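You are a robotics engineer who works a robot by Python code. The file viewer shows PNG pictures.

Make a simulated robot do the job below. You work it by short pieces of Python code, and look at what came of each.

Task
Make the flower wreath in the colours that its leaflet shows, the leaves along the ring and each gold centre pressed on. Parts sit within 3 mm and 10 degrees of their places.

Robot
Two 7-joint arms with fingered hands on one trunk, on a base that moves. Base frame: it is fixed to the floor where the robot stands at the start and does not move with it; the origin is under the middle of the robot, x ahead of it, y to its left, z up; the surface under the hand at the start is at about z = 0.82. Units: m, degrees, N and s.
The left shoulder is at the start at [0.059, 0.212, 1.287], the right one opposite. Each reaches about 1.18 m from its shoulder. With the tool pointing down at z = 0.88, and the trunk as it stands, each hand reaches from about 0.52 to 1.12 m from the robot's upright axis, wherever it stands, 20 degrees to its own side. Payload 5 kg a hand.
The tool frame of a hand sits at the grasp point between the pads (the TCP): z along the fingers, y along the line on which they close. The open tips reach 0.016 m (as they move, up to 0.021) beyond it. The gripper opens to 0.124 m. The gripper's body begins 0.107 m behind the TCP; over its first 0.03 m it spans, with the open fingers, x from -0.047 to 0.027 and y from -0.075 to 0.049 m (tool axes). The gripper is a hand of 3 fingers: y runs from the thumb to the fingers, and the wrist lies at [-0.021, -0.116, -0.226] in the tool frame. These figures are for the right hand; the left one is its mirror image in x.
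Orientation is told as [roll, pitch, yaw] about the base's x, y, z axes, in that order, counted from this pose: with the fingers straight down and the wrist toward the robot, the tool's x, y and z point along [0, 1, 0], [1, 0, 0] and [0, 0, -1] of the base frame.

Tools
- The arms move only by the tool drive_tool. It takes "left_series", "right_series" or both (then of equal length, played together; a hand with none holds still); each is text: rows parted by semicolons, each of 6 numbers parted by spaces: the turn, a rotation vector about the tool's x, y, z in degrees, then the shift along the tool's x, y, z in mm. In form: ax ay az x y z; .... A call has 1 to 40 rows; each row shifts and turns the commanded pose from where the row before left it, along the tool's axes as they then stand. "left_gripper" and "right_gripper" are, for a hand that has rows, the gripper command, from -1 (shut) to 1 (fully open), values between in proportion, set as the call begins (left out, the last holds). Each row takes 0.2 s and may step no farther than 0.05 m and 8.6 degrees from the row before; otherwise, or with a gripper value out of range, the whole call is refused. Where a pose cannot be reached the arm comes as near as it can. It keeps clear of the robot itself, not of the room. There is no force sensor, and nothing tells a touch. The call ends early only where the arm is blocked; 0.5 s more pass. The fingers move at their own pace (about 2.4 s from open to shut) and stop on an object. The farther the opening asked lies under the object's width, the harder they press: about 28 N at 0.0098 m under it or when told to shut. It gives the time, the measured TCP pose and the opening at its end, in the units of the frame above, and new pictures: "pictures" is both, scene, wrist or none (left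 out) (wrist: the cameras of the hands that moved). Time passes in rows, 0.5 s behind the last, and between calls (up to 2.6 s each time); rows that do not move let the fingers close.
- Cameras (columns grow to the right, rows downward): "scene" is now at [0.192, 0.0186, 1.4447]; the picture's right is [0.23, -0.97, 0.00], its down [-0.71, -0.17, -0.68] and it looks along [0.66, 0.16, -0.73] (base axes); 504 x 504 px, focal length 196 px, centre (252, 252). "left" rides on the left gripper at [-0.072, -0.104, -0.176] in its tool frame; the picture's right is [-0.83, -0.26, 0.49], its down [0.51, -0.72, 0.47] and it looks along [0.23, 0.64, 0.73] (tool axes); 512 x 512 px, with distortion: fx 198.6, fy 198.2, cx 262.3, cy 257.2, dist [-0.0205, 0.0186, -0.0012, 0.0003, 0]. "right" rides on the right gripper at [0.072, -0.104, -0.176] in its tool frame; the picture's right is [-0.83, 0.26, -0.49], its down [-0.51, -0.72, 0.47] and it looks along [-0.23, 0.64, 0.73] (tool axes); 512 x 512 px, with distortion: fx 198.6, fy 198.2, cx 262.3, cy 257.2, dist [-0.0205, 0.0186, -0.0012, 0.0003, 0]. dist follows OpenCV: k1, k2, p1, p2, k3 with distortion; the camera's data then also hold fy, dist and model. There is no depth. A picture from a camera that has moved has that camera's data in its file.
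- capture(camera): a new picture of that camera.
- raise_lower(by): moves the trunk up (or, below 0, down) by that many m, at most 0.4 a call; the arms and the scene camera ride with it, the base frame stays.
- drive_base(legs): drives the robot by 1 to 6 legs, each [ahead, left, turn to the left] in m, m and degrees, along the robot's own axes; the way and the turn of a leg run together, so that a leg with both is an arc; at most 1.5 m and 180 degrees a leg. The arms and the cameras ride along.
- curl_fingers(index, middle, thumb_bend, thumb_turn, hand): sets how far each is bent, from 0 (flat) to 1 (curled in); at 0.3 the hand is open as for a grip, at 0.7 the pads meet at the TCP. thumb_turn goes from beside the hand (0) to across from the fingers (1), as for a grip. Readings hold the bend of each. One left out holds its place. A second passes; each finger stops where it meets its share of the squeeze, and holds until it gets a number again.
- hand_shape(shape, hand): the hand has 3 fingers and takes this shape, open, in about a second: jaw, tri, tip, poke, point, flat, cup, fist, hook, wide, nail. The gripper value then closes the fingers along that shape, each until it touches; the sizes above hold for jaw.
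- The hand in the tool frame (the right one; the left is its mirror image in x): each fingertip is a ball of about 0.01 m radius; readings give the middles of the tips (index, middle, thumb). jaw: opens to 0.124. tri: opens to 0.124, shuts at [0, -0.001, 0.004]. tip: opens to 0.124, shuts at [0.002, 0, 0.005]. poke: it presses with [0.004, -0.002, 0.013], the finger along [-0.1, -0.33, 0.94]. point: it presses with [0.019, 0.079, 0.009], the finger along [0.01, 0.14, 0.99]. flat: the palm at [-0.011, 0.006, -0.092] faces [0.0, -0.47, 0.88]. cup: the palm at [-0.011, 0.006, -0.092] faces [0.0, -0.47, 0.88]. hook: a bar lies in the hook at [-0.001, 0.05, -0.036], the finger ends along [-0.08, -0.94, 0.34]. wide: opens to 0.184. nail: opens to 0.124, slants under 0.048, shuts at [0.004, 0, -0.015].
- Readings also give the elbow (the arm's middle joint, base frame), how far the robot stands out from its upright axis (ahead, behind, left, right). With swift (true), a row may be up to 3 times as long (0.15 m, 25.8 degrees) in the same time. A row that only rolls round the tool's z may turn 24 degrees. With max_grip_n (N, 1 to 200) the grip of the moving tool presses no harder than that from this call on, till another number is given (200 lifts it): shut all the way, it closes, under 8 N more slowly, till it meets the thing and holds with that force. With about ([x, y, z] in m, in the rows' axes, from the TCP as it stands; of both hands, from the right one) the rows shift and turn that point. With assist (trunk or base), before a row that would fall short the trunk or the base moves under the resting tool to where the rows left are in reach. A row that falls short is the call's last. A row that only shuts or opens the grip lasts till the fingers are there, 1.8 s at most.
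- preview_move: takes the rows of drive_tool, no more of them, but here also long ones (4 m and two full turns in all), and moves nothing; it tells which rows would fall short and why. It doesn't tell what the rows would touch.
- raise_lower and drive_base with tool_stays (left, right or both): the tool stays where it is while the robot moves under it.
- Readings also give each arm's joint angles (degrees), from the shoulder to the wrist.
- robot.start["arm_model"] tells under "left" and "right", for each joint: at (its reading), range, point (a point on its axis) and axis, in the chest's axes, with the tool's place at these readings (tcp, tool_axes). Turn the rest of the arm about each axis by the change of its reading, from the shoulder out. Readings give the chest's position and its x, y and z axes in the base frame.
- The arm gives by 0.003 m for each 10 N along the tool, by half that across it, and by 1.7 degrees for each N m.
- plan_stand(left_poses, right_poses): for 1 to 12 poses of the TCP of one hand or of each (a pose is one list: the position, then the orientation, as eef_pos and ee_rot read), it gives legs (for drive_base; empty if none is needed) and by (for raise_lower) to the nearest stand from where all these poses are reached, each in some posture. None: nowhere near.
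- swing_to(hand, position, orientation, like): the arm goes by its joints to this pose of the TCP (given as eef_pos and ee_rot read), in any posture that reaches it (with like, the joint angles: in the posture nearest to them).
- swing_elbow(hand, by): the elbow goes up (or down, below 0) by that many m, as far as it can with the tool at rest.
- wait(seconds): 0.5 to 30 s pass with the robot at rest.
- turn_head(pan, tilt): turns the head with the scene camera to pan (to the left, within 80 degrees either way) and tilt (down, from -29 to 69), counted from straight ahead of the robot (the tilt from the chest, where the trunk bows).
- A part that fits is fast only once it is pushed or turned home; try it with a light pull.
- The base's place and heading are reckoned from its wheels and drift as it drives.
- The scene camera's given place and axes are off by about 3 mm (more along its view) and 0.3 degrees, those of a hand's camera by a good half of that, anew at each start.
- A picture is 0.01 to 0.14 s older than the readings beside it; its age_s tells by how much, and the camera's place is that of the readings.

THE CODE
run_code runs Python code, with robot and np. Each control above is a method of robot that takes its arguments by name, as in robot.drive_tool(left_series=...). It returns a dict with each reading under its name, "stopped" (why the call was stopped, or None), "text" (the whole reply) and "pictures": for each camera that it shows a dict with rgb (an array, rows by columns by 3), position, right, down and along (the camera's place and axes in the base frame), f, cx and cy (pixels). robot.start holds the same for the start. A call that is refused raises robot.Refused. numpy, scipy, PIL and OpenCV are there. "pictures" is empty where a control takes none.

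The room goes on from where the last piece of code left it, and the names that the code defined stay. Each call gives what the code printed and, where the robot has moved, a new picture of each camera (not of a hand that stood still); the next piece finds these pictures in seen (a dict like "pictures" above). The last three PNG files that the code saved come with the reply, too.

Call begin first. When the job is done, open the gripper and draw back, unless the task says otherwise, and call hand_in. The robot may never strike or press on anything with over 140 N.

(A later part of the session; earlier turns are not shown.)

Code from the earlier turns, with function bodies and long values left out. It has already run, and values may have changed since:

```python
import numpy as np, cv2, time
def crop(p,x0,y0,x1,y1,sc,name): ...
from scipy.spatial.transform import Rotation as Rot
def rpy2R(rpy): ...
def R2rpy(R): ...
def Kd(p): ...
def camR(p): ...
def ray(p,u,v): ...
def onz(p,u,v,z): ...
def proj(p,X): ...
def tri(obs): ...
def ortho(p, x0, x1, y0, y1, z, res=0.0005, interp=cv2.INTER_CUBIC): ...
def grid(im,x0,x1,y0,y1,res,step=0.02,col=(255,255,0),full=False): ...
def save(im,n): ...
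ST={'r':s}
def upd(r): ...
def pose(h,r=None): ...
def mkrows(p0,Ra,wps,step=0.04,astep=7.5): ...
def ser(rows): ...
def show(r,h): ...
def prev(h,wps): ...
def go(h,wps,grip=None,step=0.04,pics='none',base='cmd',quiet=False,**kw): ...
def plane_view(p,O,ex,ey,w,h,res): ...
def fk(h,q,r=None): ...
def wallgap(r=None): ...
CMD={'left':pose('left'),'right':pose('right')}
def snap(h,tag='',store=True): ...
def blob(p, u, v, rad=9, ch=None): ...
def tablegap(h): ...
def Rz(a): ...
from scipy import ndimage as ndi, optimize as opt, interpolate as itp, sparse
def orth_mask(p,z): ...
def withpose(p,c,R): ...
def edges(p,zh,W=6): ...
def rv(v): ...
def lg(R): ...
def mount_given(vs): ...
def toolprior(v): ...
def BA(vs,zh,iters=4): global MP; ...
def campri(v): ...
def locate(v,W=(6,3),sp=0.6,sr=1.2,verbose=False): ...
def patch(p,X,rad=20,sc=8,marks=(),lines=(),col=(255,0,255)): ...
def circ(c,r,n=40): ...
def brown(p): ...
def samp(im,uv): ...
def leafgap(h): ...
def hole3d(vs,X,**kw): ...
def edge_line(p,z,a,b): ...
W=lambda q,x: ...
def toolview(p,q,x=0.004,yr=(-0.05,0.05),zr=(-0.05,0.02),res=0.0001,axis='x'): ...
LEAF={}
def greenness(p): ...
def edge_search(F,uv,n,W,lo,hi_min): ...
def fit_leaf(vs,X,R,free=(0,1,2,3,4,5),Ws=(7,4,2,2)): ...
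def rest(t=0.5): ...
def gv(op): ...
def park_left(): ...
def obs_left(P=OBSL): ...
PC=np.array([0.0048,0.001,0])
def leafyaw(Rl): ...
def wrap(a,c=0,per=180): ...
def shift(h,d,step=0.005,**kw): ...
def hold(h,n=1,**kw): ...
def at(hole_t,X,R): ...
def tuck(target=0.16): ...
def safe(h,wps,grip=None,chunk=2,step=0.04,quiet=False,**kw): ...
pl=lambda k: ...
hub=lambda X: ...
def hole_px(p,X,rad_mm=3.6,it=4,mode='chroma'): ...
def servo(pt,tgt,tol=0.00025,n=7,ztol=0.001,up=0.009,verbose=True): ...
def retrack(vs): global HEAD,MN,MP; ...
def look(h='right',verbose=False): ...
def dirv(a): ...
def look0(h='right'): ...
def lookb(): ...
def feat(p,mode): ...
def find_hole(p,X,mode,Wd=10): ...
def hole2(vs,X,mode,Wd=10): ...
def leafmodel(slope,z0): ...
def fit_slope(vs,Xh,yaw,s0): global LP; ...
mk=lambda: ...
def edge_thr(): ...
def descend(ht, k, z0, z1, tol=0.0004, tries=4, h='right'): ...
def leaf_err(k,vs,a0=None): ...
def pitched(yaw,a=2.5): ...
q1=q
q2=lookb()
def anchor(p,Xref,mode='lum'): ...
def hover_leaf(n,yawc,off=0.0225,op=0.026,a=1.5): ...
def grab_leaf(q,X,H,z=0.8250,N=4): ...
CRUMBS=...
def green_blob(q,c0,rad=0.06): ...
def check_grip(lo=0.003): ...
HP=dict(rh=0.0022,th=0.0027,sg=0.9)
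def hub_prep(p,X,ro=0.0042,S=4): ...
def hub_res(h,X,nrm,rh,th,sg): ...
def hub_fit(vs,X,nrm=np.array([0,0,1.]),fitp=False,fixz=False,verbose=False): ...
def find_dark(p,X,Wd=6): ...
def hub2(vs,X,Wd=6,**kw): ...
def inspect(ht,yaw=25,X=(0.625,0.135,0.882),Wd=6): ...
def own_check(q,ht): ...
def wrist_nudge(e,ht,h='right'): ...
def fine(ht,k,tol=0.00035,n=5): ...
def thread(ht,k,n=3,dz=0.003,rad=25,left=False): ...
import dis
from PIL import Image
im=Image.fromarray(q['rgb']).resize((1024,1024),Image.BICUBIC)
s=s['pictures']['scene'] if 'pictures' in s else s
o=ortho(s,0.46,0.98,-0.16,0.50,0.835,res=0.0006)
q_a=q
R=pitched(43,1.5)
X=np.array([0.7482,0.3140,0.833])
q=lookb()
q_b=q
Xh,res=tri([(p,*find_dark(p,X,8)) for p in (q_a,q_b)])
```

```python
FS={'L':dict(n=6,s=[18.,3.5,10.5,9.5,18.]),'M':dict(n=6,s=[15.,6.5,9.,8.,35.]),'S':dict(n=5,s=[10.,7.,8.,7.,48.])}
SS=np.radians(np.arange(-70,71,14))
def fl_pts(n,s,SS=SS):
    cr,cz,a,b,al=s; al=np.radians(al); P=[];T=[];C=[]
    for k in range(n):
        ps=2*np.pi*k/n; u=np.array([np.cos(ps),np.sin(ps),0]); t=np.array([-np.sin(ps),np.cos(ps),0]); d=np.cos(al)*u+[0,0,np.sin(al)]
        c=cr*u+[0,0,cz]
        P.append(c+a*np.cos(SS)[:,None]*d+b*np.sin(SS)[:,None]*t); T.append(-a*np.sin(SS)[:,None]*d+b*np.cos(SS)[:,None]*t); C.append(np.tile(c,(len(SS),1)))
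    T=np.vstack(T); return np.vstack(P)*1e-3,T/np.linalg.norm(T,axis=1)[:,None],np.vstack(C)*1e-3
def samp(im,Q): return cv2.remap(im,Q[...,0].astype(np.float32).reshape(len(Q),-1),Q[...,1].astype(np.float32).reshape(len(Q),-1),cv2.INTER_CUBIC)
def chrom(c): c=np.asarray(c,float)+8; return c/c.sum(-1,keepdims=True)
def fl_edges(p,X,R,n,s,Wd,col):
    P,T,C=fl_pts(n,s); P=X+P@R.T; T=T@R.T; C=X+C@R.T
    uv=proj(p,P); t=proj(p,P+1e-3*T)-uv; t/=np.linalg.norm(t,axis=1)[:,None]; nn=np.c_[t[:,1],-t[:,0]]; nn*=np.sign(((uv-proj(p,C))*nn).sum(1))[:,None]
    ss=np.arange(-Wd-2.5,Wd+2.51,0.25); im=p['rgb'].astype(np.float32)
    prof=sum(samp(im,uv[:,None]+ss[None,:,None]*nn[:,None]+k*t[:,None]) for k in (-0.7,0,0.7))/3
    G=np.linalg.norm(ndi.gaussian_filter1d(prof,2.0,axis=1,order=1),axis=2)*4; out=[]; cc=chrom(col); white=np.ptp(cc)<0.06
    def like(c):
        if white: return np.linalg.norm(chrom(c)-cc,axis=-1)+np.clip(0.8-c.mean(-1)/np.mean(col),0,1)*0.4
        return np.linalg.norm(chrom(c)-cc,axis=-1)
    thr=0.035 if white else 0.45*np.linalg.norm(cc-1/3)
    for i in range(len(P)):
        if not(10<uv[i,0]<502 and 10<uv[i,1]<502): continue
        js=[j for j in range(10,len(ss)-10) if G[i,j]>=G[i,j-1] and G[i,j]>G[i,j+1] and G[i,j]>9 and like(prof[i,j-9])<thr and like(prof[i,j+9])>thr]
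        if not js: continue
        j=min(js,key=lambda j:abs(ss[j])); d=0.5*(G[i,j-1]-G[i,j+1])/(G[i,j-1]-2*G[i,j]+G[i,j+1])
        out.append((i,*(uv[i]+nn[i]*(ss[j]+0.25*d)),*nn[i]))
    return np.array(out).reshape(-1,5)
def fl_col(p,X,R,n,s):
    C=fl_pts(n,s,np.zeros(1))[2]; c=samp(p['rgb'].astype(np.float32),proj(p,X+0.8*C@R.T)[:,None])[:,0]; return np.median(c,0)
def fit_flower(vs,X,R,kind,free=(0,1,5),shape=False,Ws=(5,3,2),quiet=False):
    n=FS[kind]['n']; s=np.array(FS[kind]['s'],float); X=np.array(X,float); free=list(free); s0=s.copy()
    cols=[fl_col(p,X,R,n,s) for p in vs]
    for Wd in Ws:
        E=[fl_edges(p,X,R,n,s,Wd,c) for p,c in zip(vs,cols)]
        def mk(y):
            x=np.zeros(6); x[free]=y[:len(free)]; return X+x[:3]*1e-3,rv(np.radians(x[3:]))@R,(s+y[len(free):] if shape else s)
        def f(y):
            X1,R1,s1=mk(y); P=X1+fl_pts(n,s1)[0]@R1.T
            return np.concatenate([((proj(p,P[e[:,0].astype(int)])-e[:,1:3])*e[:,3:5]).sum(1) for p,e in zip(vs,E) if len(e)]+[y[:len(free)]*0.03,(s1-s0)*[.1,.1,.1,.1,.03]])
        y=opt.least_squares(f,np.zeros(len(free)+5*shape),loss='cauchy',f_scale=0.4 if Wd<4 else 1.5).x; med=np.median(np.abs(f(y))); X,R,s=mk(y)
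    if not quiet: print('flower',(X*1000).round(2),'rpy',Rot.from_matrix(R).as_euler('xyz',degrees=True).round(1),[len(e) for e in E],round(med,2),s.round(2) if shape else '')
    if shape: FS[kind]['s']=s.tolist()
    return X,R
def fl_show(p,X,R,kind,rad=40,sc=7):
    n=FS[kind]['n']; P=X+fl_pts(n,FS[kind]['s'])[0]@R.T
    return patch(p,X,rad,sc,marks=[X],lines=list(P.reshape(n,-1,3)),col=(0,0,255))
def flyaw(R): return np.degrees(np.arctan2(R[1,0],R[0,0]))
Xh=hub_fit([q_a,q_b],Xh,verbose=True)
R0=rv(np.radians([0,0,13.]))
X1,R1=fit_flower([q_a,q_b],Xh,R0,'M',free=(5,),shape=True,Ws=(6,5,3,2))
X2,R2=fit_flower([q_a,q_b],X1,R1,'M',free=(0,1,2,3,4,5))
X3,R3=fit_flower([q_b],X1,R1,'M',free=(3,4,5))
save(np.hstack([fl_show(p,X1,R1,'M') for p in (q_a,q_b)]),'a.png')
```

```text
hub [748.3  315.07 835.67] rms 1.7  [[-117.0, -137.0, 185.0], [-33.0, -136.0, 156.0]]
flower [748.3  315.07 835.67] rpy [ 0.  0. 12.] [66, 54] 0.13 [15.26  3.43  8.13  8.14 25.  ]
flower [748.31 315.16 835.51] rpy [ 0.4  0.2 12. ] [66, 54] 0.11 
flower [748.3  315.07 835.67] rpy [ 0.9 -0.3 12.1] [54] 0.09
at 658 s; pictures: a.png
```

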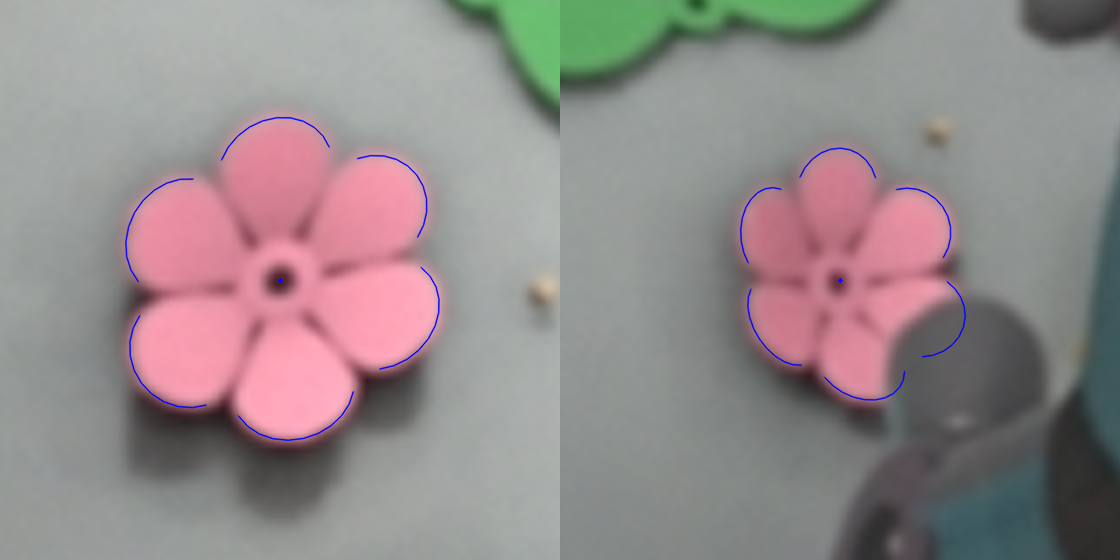

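```python
FX,FR=X1,R1
R=pitched(42,1.8)
def align(X,Hc,z,step=0.006):
    q=lookb(); d=X-W(q,Hc); shift('right',[d[0],d[1],z-q['TP'][2]],step); rest(); return lookb()
Hc=PC+[0,0,-0.010]
safe('right',[(np.r_[(FX-R@Hc)[:2],0.856],R,0.015)]); rest(0.6)
q=lookb(); FX,FR=fit_flower([q],FX,FR,'M'); print(q['n'],(q['TR'].T@(FX-q['TP'])*1000).round(1))
q=align(FX,Hc,0.842); FX,FR=fit_flower([q],FX,FR,'M'); print(q['n'],(q['TR'].T@(FX-q['TP'])*1000).round(1)); q1=q
q=align(FX,Hc,0.8295,0.003); FX,FR=fit_flower([q],FX,FR,'M'); print(q['n'],(q['TR'].T@(FX-q['TP'])*1000).round(1),q['TP']); q2=q
save(np.hstack([fl_show(p,FX,FR,'M',50,6) for p in (q1,q2)]),'a.png')
```

```text
clock: 663.5
left_eef_pos: [0.4573, 0.4996, 1.17]
left_ee_rot: [0.0, -0.2, 0.0]
left_opening: 0.0233
left_shape: nail
left_bend: [0.72, 0.93, 0.5, 1.0]
left_fingertips: [[-0.0039, 0.0222, -0.0137], [0.0131, -0.0044, -0.0568], [-0.0037, -0.0227, -0.0164]]
left_joint angles: [124.6, 64.9, -87.1, 133.3, 70.1, -78.9, 63.7]
left_elbow: [0.1078, 0.8892, 1.338]
right_eef_pos: [0.7494, 0.3125, 0.8798]
right_ee_rot: [32.7, 33.2, 52.4]
right_opening: 0.0483
right_shape: nail
right_bend: [0.64, 0.93, 0.44, 1.0]
right_fingertips: [[0.0033, 0.0335, -0.0137], [-0.0115, -0.0053, -0.0575], [0.0028, -0.0348, -0.0159]]
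right_joint angles: [96.3, -2.8, -34.0, 10.5, 57.3, -91.8, -19.0]
right_elbow: [0.4376, 0.1302, 1.1815]
right hand out of reach, approached as far as the arm can: row 1 (row 1: the arm is stretched; short by 0.001 m and 7.0 degrees)
right joints allow a turn about the tool's z of: [60.0, 0.0]
trunk travel left (down, up): [-0.477, 0.086]
robot x, y, heading: [-0.1052, 0.233, 7.2]
stands out: [1.006, 0.26, 0.706, 0.285]
chest position: [-0.0636, 0.2362, 1.2953]
chest axes: [[0.9155, 0.1124, -0.3863], [-0.1218, 0.9925, -0.0001], [0.3834, 0.0471, 0.9224]]
head pan, tilt: [-3.1, 42.0]
Traceback (most recent call last):
  File "code107", line 6, in <module>
    safe('right',[(np.r_[(FX-R@Hc)[:2],0.856],R,0.015)]); rest(0.6)
    ~~~~^^^^^^^^^^^^^^^^^^^^^^^^^^^^^^^^^^^^^^^^^^^^^^^^
  File "code36", line 20, in safe
    print(r['text']); CMD[h]=pose(h); raise RuntimeError('off target')
                                      ^^^^^^^^^^^^^^^^^^^^^^^^^^^^^^^^
RuntimeError: off target
at 663 s; pictures: scene, right
```

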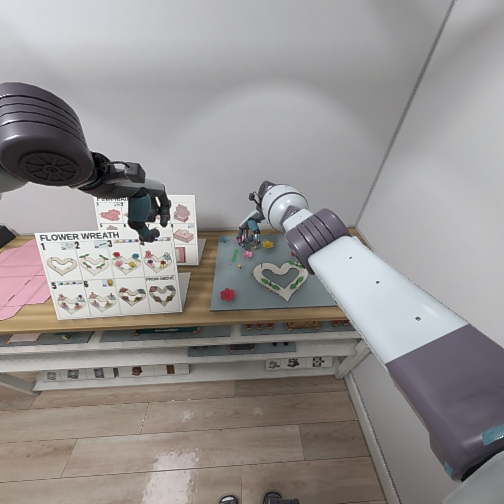

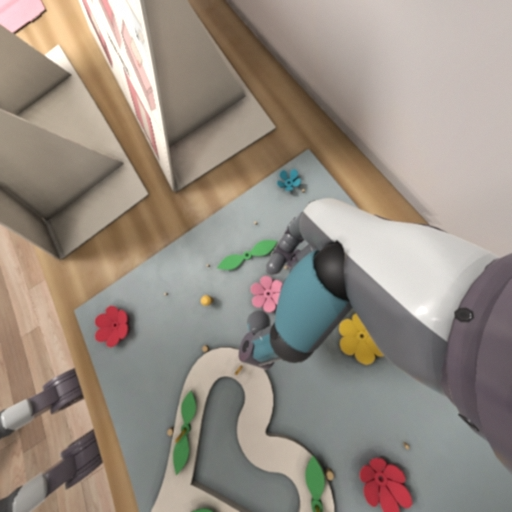

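```python
import types
def used_globals():
    U={}
    def walk(co,nm):
        for ins in dis.get_instructions(co):
            if ins.opname=='LOAD_GLOBAL' and ins.argval in globals() and not isinstance(globals()[ins.argval],(types.FunctionType,types.ModuleType,type)): U.setdefault(ins.argval,set()).add(nm)
        for c in co.co_consts:
            if isinstance(c,types.CodeType): walk(c,nm)
    for nm,f in list(globals().items()):
        if isinstance(f,types.FunctionType) and f.__globals__ is globals(): walk(f.__code__,nm)
    return U
for k,v in used_globals().items(): print(k,sorted(v))
print(R0)
```

```text
R0 ['R2rpy', 'rpy2R']
ST ['check_grip', 'fk', 'grab_leaf', 'leafgap', 'pose', 'safe', 'tablegap', 'thread', 'upd', 'wallgap']
robot ['go', 'hold', 'prev', 'rest', 'safe', 'snap', 'tuck']
CMD ['go', 'safe', 'servo', 'shift', 'wrist_nudge']
AM ['fk']
NW ['wallgap']
DW ['wallgap']
VIEWS ['snap']
MP ['BA', 'edges', 'locate', 'retrack']
MN ['BA', 'edges', 'retrack']
MG ['BA', 'toolprior']
MT ['campri', 'locate']
ZH ['cost', 'descend', 'fine', 'locate', 'retrack']
BRN ['cost']
CC ['cost']
l ['mk']
ht ['mk']
blade_l ['mk']
q ['mk']
GR ['mk']
LP ['fit_leaf']
LN ['fit_leaf', 'fit_slope']
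PARKL ['park_left']
PEG ['descend', 'fine', 'leaf_err', 'pl', 'retrack', 'thread']
HEAD ['retrack']
LDIR ['leaf_err', 'retrack']
LEAF ['hover_leaf']
PC ['hover_leaf']
LP0 ['leafmodel']
HP ['hub_fit']
WR ['wrist_nudge']
FS ['fit_flower', 'fl_show']
[[ 0.97437006 -0.22495105  0.        ]
 [ 0.22495105  0.97437006  0.        ]
 [ 0.          0.          1.        ]]
at 663 s; pictures: none, as the robot has not moved
```

```python
_RREF=np.array([[0,1,0],[1,0,0],[0,0,-1.]]); R0=_RREF.copy()
def rpy2R(rpy): return Rot.from_euler('xyz',rpy,degrees=True).as_matrix()@_RREF
def R2rpy(R): return Rot.from_matrix(R@_RREF.T).as_euler('xyz',degrees=True)
_safe0=safe
def safe(h,wps,tilt_ok=False,**kw):
    for w in wps:
        Rw=np.array(w[1],float); Rw=Rw if Rw.shape==(3,3) else rpy2R(Rw)
        assert tilt_ok or Rw[2,2]<-0.94, 'tilted target'
        assert w[0][2]>0.822, 'too low'
    return _safe0(h,wps,**kw)
rest(0.5); CMD['right']=pose('right'); print(R2rpy(CMD['right'][1]),CMD['right'][0])
R=pitched(42,1.8)
safe('right',[([0.75,0.311,0.895],R)]); rest(0.5)
q=lookb(); print(q['n']); FX,FR=fit_flower([q],FX,FR,'M')
```

```text
[32.7 33.2 52.4] [0.7494 0.3124 0.8798]
right at [0.7495, 0.3102, 0.8927] [0.1, -1.7, 41.9] op 0.0483 j [66.4, 15.3, -32.9, 83.2, 37.4, -74.3, -2.6] gaps 0.223 0.089 0.171
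120
flower [748.05 315.   835.67] rpy [ 0.   0.  11.7] [58] 0.06
at 669 s; pictures: scene, right
```

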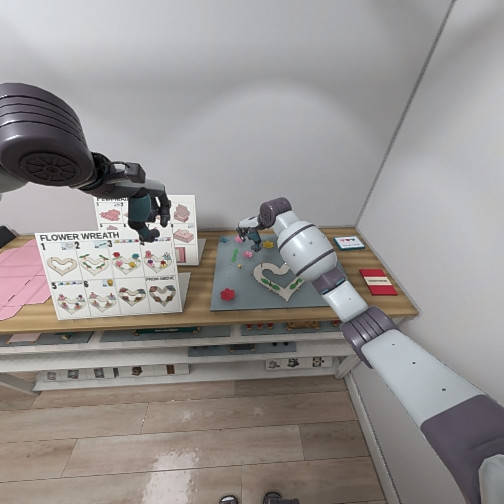

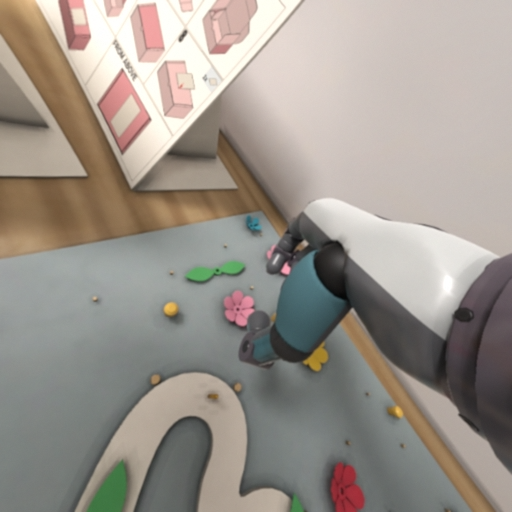

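```python
safe('right',[(np.r_[(FX-R@Hc)[:2],0.858],R,0.015)]); rest(0.6)
q=lookb(); FX,FR=fit_flower([q],FX,FR,'M'); print(q['n'],(q['TR'].T@(FX-q['TP'])*1000).round(1))
q=align(FX,Hc,0.843); FX,FR=fit_flower([q],FX,FR,'M'); print(q['n'],(q['TR'].T@(FX-q['TP'])*1000).round(1)); q1=q
q=align(FX,Hc,0.8295,0.003); FX,FR=fit_flower([q],FX,FR,'M'); print(q['n'],(q['TR'].T@(FX-q['TP'])*1000).round(1),q['TP']); q2=q
save(np.hstack([fl_show(p,FX,FR,'M',50,6) for p in (q1,q2)]),'a.png')
```

```text
right at [0.7496, 0.3105, 0.8564] [0.2, -1.7, 41.9] op 0.0483 j [64.6, 15.0, -33.3, 81.2, 36.8, -71.0, -3.8] gaps 0.229 0.075 0.171
flower [748.59 315.94 835.67] rpy [ 0.   0.  12.1] [56] 0.06 
0 [ 5.   2.3 21.9]
flower [748.28 316.24 835.67] rpy [ 0.   0.  11.7] [55] 0.13 
0 [4.7 0.  6.6]
flower [748.68 316.16 835.67] rpy [ 0.   0.  12.2] [56] 0.14 
0 [ 4.9  1.8 -5.4] [0.75075929 0.31141675 0.83019057]
at 674 s; pictures: scene, right, a.png
```

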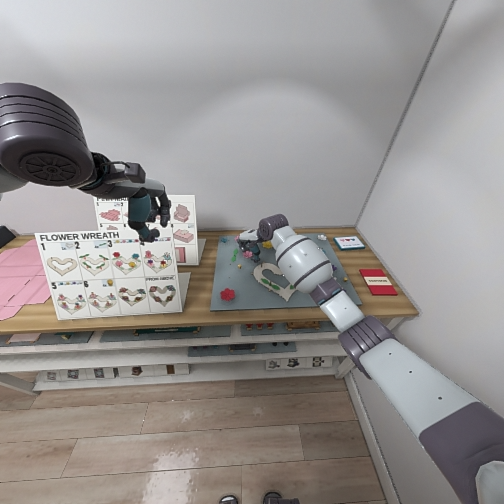

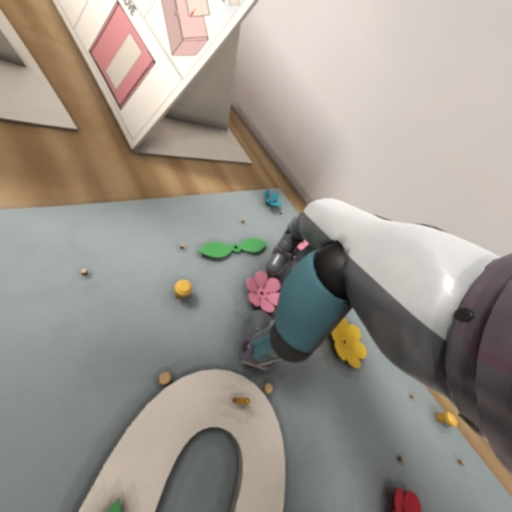

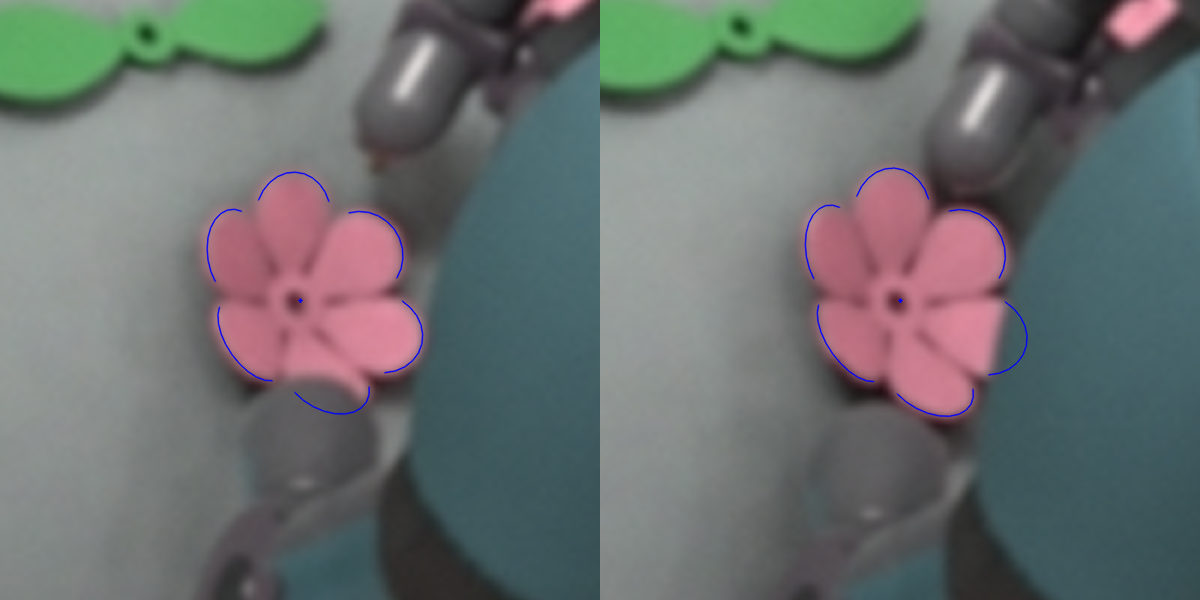

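```python
hold('right',1,right_gripper=-1,max_grip_n=3); rest(2.0); print(ST['r']['right_fingertips'],ST['r']['right_opening'])
qb=lookb(); Xb,Rb=fit_flower([qb],FX,FR,'M',free=(0,1,3,4,5))
shift('right',[0,0,0.024],0.006); rest(1.5); qc=lookb(); print(ST['r']['right_fingertips'],ST['r']['right_opening'])
ht=qb['TR'].T@(Xb-qb['TP']); Xc,Rc=fit_flower([qc],W(qc,ht),Rb,'M',free=(0,1,3,4,5)); print(ht*1000,qc['TR'].T@(Xc-qc['TP'])*1000)
save(np.hstack([fl_show(qb,Xb,Rb,'M',50,6),fl_show(qc,Xc,Rc,'M',50,6)]),'a.png')
```

```text
[[0.0042, 0.0242, -0.0142], [-0.0127, -0.0046, -0.0646], [0.003, -0.027, -0.0163]] 0.031
flower [744.64 314.3  835.67] rpy [-1.5  0.2 12.9] [44] 0.07 
[[0.0042, 0.0242, -0.0142], [-0.0127, -0.0046, -0.0646], [0.003, -0.027, -0.0163]] 0.0307
flower [743.64 315.17 859.46] rpy [-3.6  0.4 11.5] [43] 0.09 
[ 5.62672919 -1.81215655 -5.29590509] [ 5.67757019 -2.32442693 -5.31103509]
at 680 s; pictures: scene, right, a.png
```

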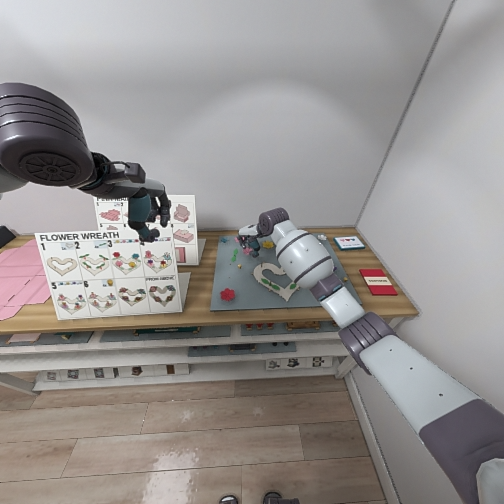

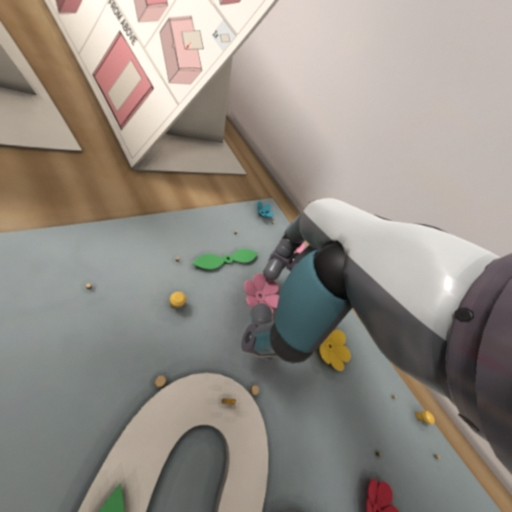

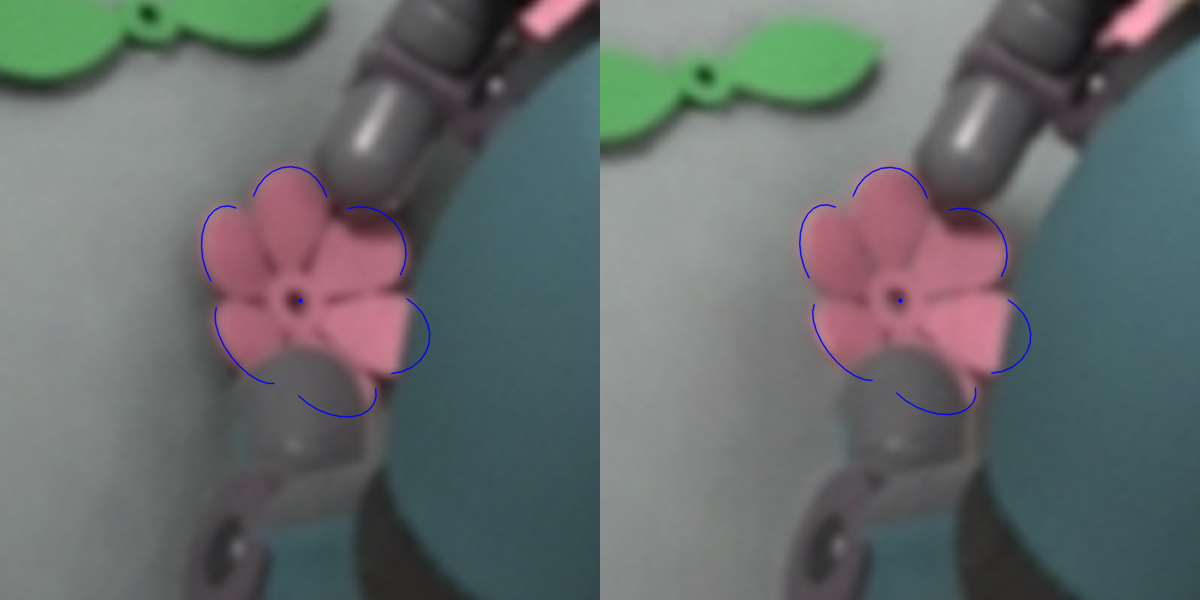

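```python
Rp=pitched(25,1.8); Xp=np.array([0.645,0.410,FX[2]])
safe('right',[(CMD['right'][0]+[0,0,0.02],R,0.01),(at(ht,Xp+[0,0,0.04],Rp),Rp,0.02),(at(ht,Xp+[0,0,0.008],Rp),Rp,0.01)]); rest(0.5)
print(ST['r']['right_opening'])
q=lookb(); shift('right',[0,0,Xp[2]+0.0003-W(q,ht)[2]],0.002); rest(0.5); q1=lookb(); print(W(q1,ht),q1['n'])
hold('right',1,right_gripper=gv(0.047)); rest(1.0); q2=lookb()
shift('right',[0,0,0.03],0.006); rest(0.5); q3=lookb()
FX,FR=fit_flower([q3],np.r_[W(q1,ht)[:2],Xp[2]],rv(np.radians([0,0,-5.])),'M')
save(np.hstack([fl_show(p,FX,FR,'M',45,5) for p in (q1,q2,q3)]),'a.png')
```

```text
right at [0.6486, 0.4061, 0.8369] [0.0, -1.8, 24.7] op 0.0307 j [59.5, 11.1, -44.3, 93.8, 15.6, -77.9, 29.2] gaps 0.264 0.066 0.058
0.0307
[0.64349085 0.40716076 0.8367591 ] 146
flower [643.88 407.14 835.67] rpy [ 0.   0.  -3.8] [50] 0.04
at 692 s; pictures: scene, right, a.png
```

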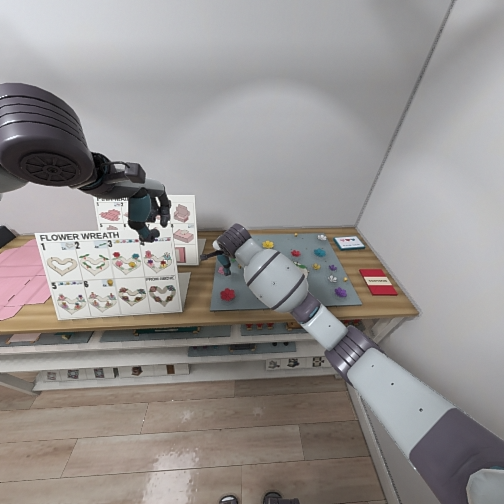

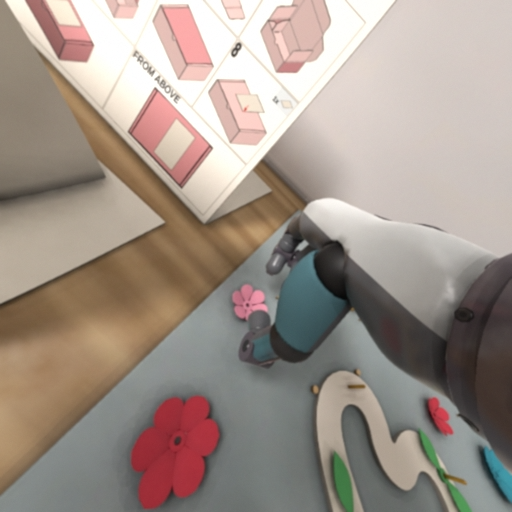

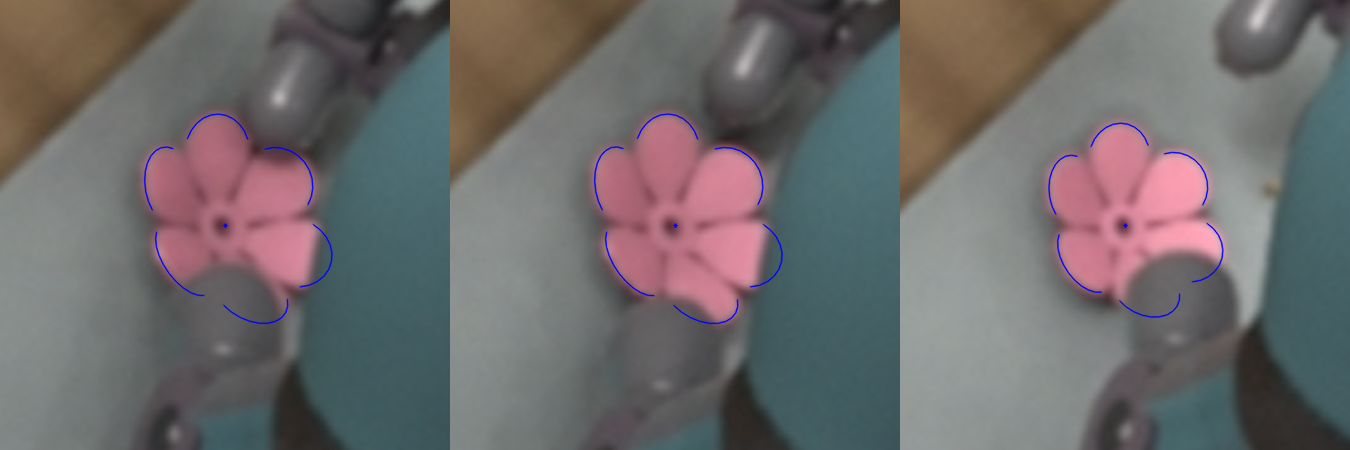

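```python
FLW={'Mpink':(FX.copy(),FR.copy())}
print(LEAF[2][0],leafyaw(LEAF[2][1]))
safe('right',[(CMD['right'][0]+[0,0,0.035],Rp),([0.74,0.375,0.90],[0,0,55])])
q,Xl,H=hover_leaf(2,87)
save(patch(q,Xl,55,8,marks=[Xl]),'a.png')
```

```text
[0.74470551 0.37504561 0.833     ] -3.1519851440103017
right at [0.7365, 0.3734, 0.898] [0.3, -0.2, 55.0] op 0.0467 j [73.2, 14.2, -42.2, 77.2, 48.5, -71.8, -10.1] gaps 0.236 0.108 0.109
right at [0.769, 0.3703, 0.8977] [0.0, -1.8, 86.6] op 0.0269 j [81.5, 9.4, -40.8, 54.9, 70.4, -77.4, -53.8] gaps 0.278 0.145 0.121
leaf [745.18 375.04 833.  ] rpy [ 0.   0.  -3.2] [84] 0.07
right at [0.7711, 0.373, 0.8503] [0.0, -1.8, 86.5] op 0.0269 j [79.7, 8.2, -40.8, 51.1, 69.8, -74.5, -57.4] gaps 0.29 0.128 0.119
leaf [745.35 375.58 833.  ] rpy [ 0.   0.  -3.3] [65] 0.06
hole-outline [-0.4  0.2 -0.1]
hub in tool [26.2  1.1 17.7] want [27.3  1.   0. ]
at 701 s; pictures: scene, right, a.png
```

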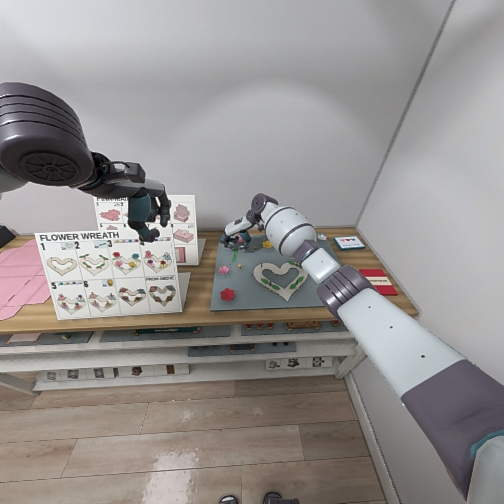

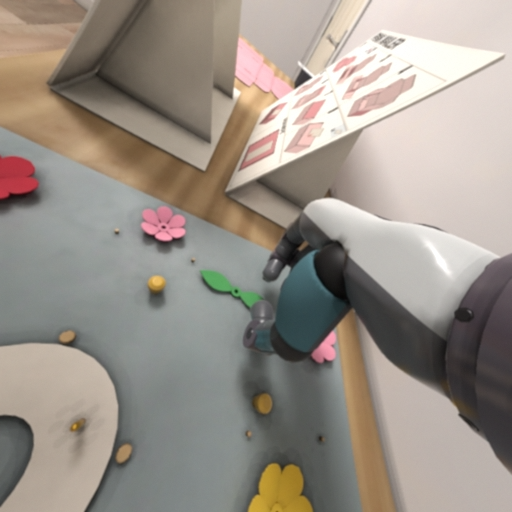

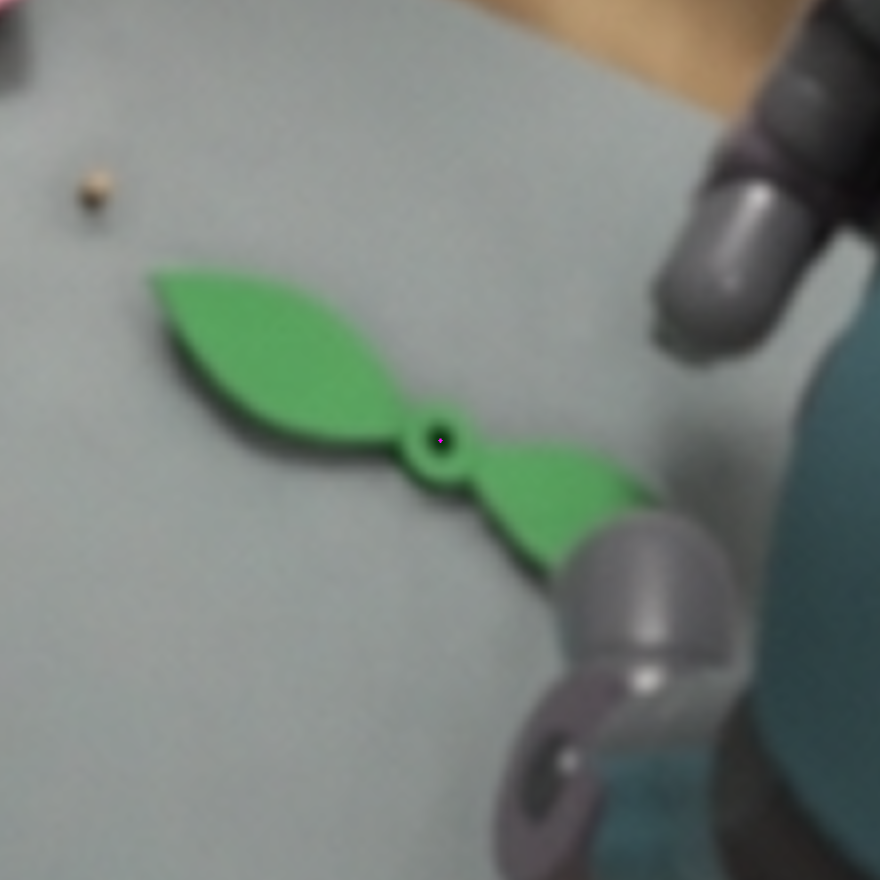

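```python
grab_leaf(q,Xl,H,z=0.8245,N=4)
```

```text
hub off [-0.7  1.2  3. ]
down [772.2 373.7 824.7] 0
[[0.0064, 0.0113, -0.014], [-0.0114, -0.0039, -0.0656], [0.0031, -0.0168, -0.0166]] 0.0061
[[0.0073, 0.0055, -0.0145], [-0.0115, -0.0042, -0.0663], [0.0029, -0.0097, -0.0168]] 0.0
at 712 s; pictures: scene, right, a.png
```

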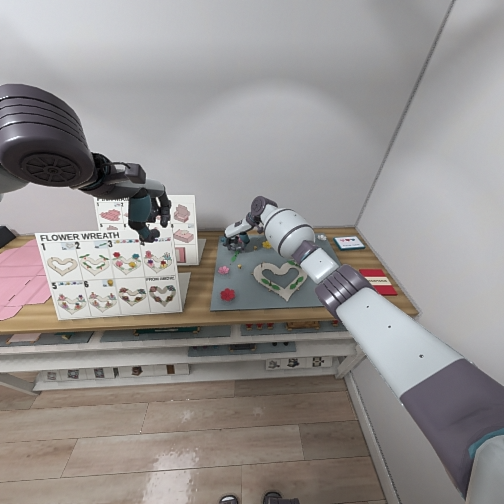

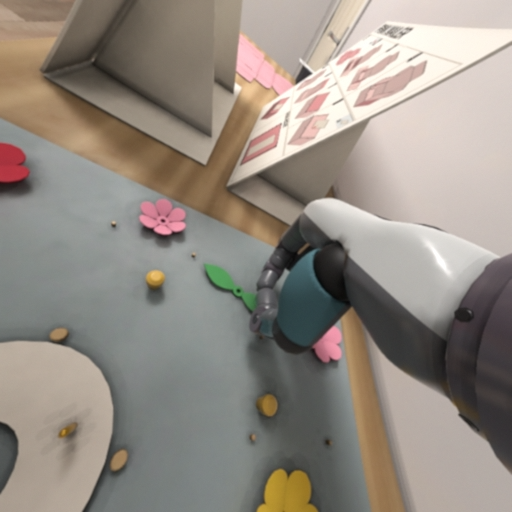

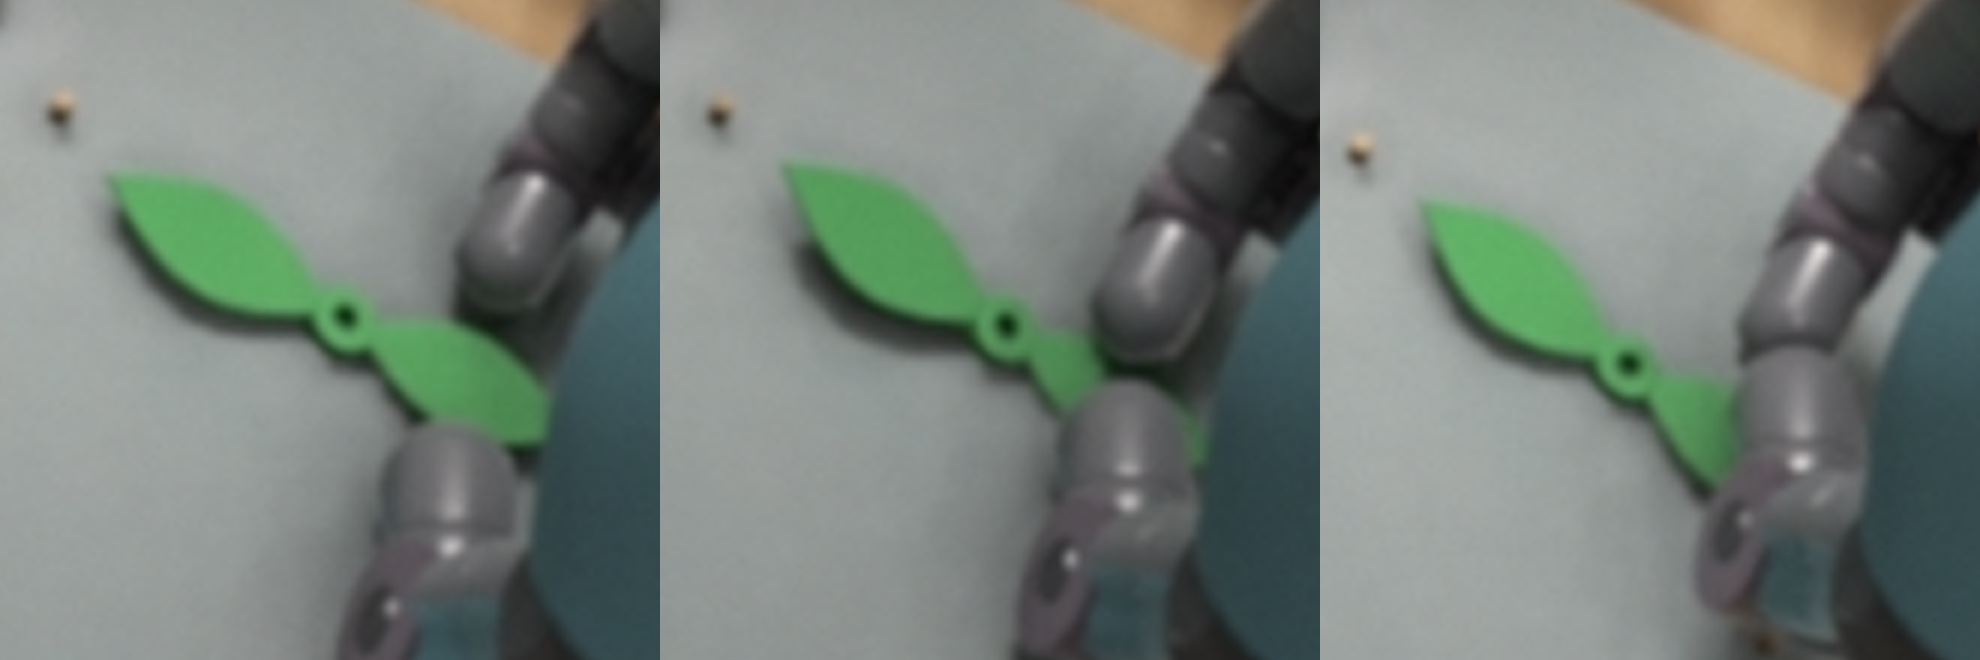

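```python
hold('right',1,right_gripper=gv(0.026)); rest(0.5)
q=lookb(); LEAF[2]=fit_leaf([q],LEAF[2][0],rv(np.radians([0,0,-5.]))@LEAF[2][1],free=(0,1,5))
q,Xl,H=hover_leaf(2,80,a=1.0)
d=Xl-W(q,H); shift('right',[d[0],d[1],0.838-q['TP'][2]],0.006); rest()
q=lookb(); Xl=onz(q,*hole_px(q,Xl,mode='lum')[0],0.8329); d=Xl-W(q,H); shift('right',[d[0],d[1],-0.007],0.002); rest()
for i in range(7):
    q=look(); print('cmd',(CMD['right'][0][2]*1000).round(1),'read',ST['r']['right_eef_pos'][2],ST['r']['right_ee_rot'],'ring',(q['TP']*1000).round(1),q['n'],R2rpy(q['TR']).round(2),ST['r']['right_fingertips'][0],ST['r']['right_fingertips'][2])
    shift('right',[0,0,-0.0012],0.002); rest()
q=look(); print('cmd',(CMD['right'][0][2]*1000).round(1),'read',ST['r']['right_eef_pos'][2],ST['r']['right_ee_rot'],'ring',(q['TP']*1000).round(1),q['n'],R2rpy(q['TR']).round(2),ST['r']['right_fingertips'][0],ST['r']['right_fingertips'][2])
save(patch(q,W(q,H),50,9),'a.png')
```

```text
leaf [746.2  371.79 833.  ] rpy [  0.    0.  -12.4] [59] 0.09
right at [0.7709, 0.3625, 0.8991] [-0.3, -1.3, 77.7] op 0.0249 j [79.3, 11.7, -41.3, 60.8, 66.2, -74.0, -42.9] gaps 0.259 0.136 0.128
leaf [746.54 372.35 833.  ] rpy [  0.    0.  -12.5] [84] 0.07
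right at [0.7712, 0.3656, 0.8522] [0.0, -1.2, 77.7] op 0.0249 j [77.5, 10.5, -41.5, 57.2, 65.7, -70.9, -46.2] gaps 0.269 0.12 0.125
leaf [745.91 372.33 833.  ] rpy [  0.    0.  -12.6] [66] 0.06
hole-outline [-0.6  0.4 -0.1]
hub in tool [26.7  0.6 19. ] want [27.3  1.   0. ]
cmd 831.1 read 0.8286 [-0.1, -1.2, 77.6] ring [772.1 364.2 829.3] 33 [-6.000e-02 -1.280e+00  7.766e+01] [0.0038, 0.023, -0.0141] [0.0028, -0.0242, -0.0161]
cmd 829.9 read 0.8284 [-0.1, -1.2, 77.6] ring [772.2 364.1 830. ] 35 [-6.000e-02 -1.220e+00  7.762e+01] [0.0038, 0.023, -0.0141] [0.0028, -0.0242, -0.0161]
cmd 828.7 read 0.8279 [-0.1, -1.2, 77.6] ring [772.2 364.2 829.2] 32 [-0.08 -1.25 77.62] [0.0038, 0.023, -0.0141] [0.0028, -0.0242, -0.0161]
cmd 827.5 read 0.8269 [-0.1, -1.2, 77.6] ring [772.1 364.3 828.1] 33 [-6.000e-02 -1.280e+00  7.765e+01] [0.0038, 0.023, -0.0141] [0.0028, -0.0242, -0.0161]
cmd 826.3 read 0.8252 [-0.1, -1.2, 77.6] ring [772.1 364.2 826.4] 32 [-0.08 -1.18 77.64] [0.0038, 0.023, -0.0141] [0.0028, -0.0242, -0.0161]
cmd 825.1 read 0.8234 [-0.1, -1.2, 77.6] ring [772.  364.5 824.1] 30 [-6.000e-02 -1.280e+00  7.769e+01] [0.0038, 0.023, -0.0141] [0.0028, -0.0242, -0.0161]
cmd 823.9 read 0.8232 [-0.1, -1.2, 77.6] ring [772.  364.5 824. ] 31 [-5.000e-02 -1.280e+00  7.768e+01] [0.0041, 0.0228, -0.0146] [0.0028, -0.0242, -0.0161]
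cmd 822.7 read 0.8246 [-0.1, -1.3, 77.6] ring [771.9 364.3 825.5] 31 [-3.000e-02 -1.350e+00  7.766e+01] [0.0041, 0.0228, -0.0146] [0.0035, -0.0236, -0.0158]
at 729 s; pictures: scene, right, a.png
```

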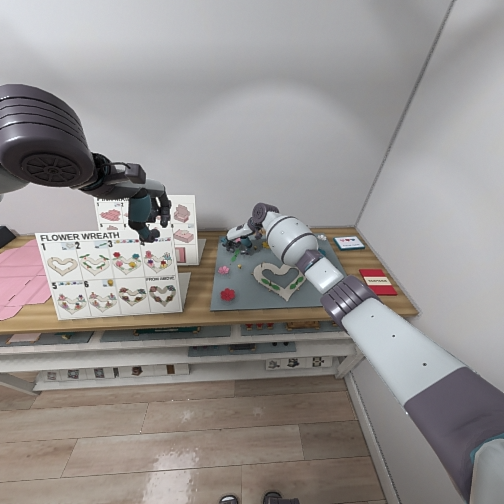

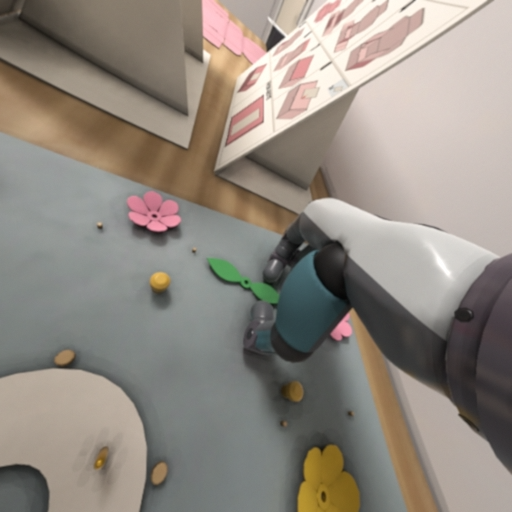

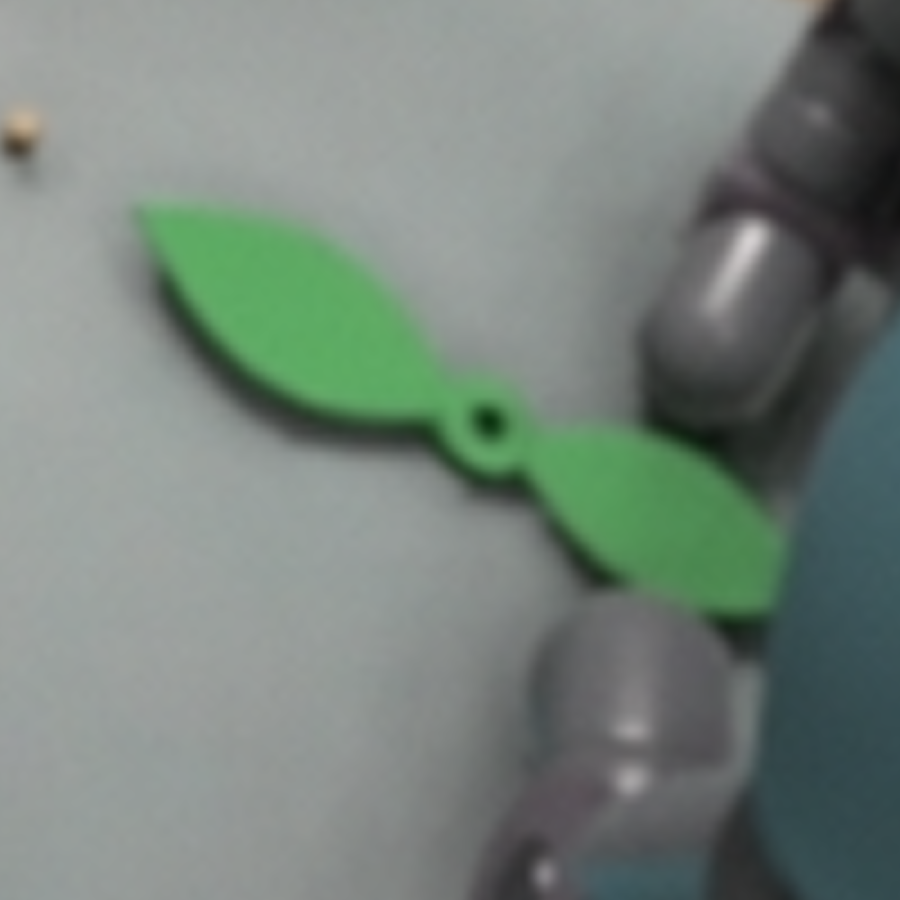

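```python
qa=lookb()
hold('right',1,right_gripper=-1,max_grip_n=4); rest(2.0); print(ST['r']['right_fingertips'],ST['r']['right_opening']); qb=lookb()
shift('right',[0,0,0.016],0.008); rest(2.0); qc=lookb(); print(ST['r']['right_fingertips'],ST['r']['right_opening'])
save(np.hstack([patch(p,W(p,H),55,6) for p in (qa,qb,qc)]),'a.png')
```

```text
[[0.0057, 0.0126, -0.0149], [-0.0117, -0.004, -0.0658], [0.0029, -0.0188, -0.016]] 0.0093
[[0.0072, 0.0055, -0.014], [-0.0129, -0.0044, -0.0669], [0.0023, -0.0096, -0.0172]] 0.0001
at 734 s; pictures: scene, right, a.png
```

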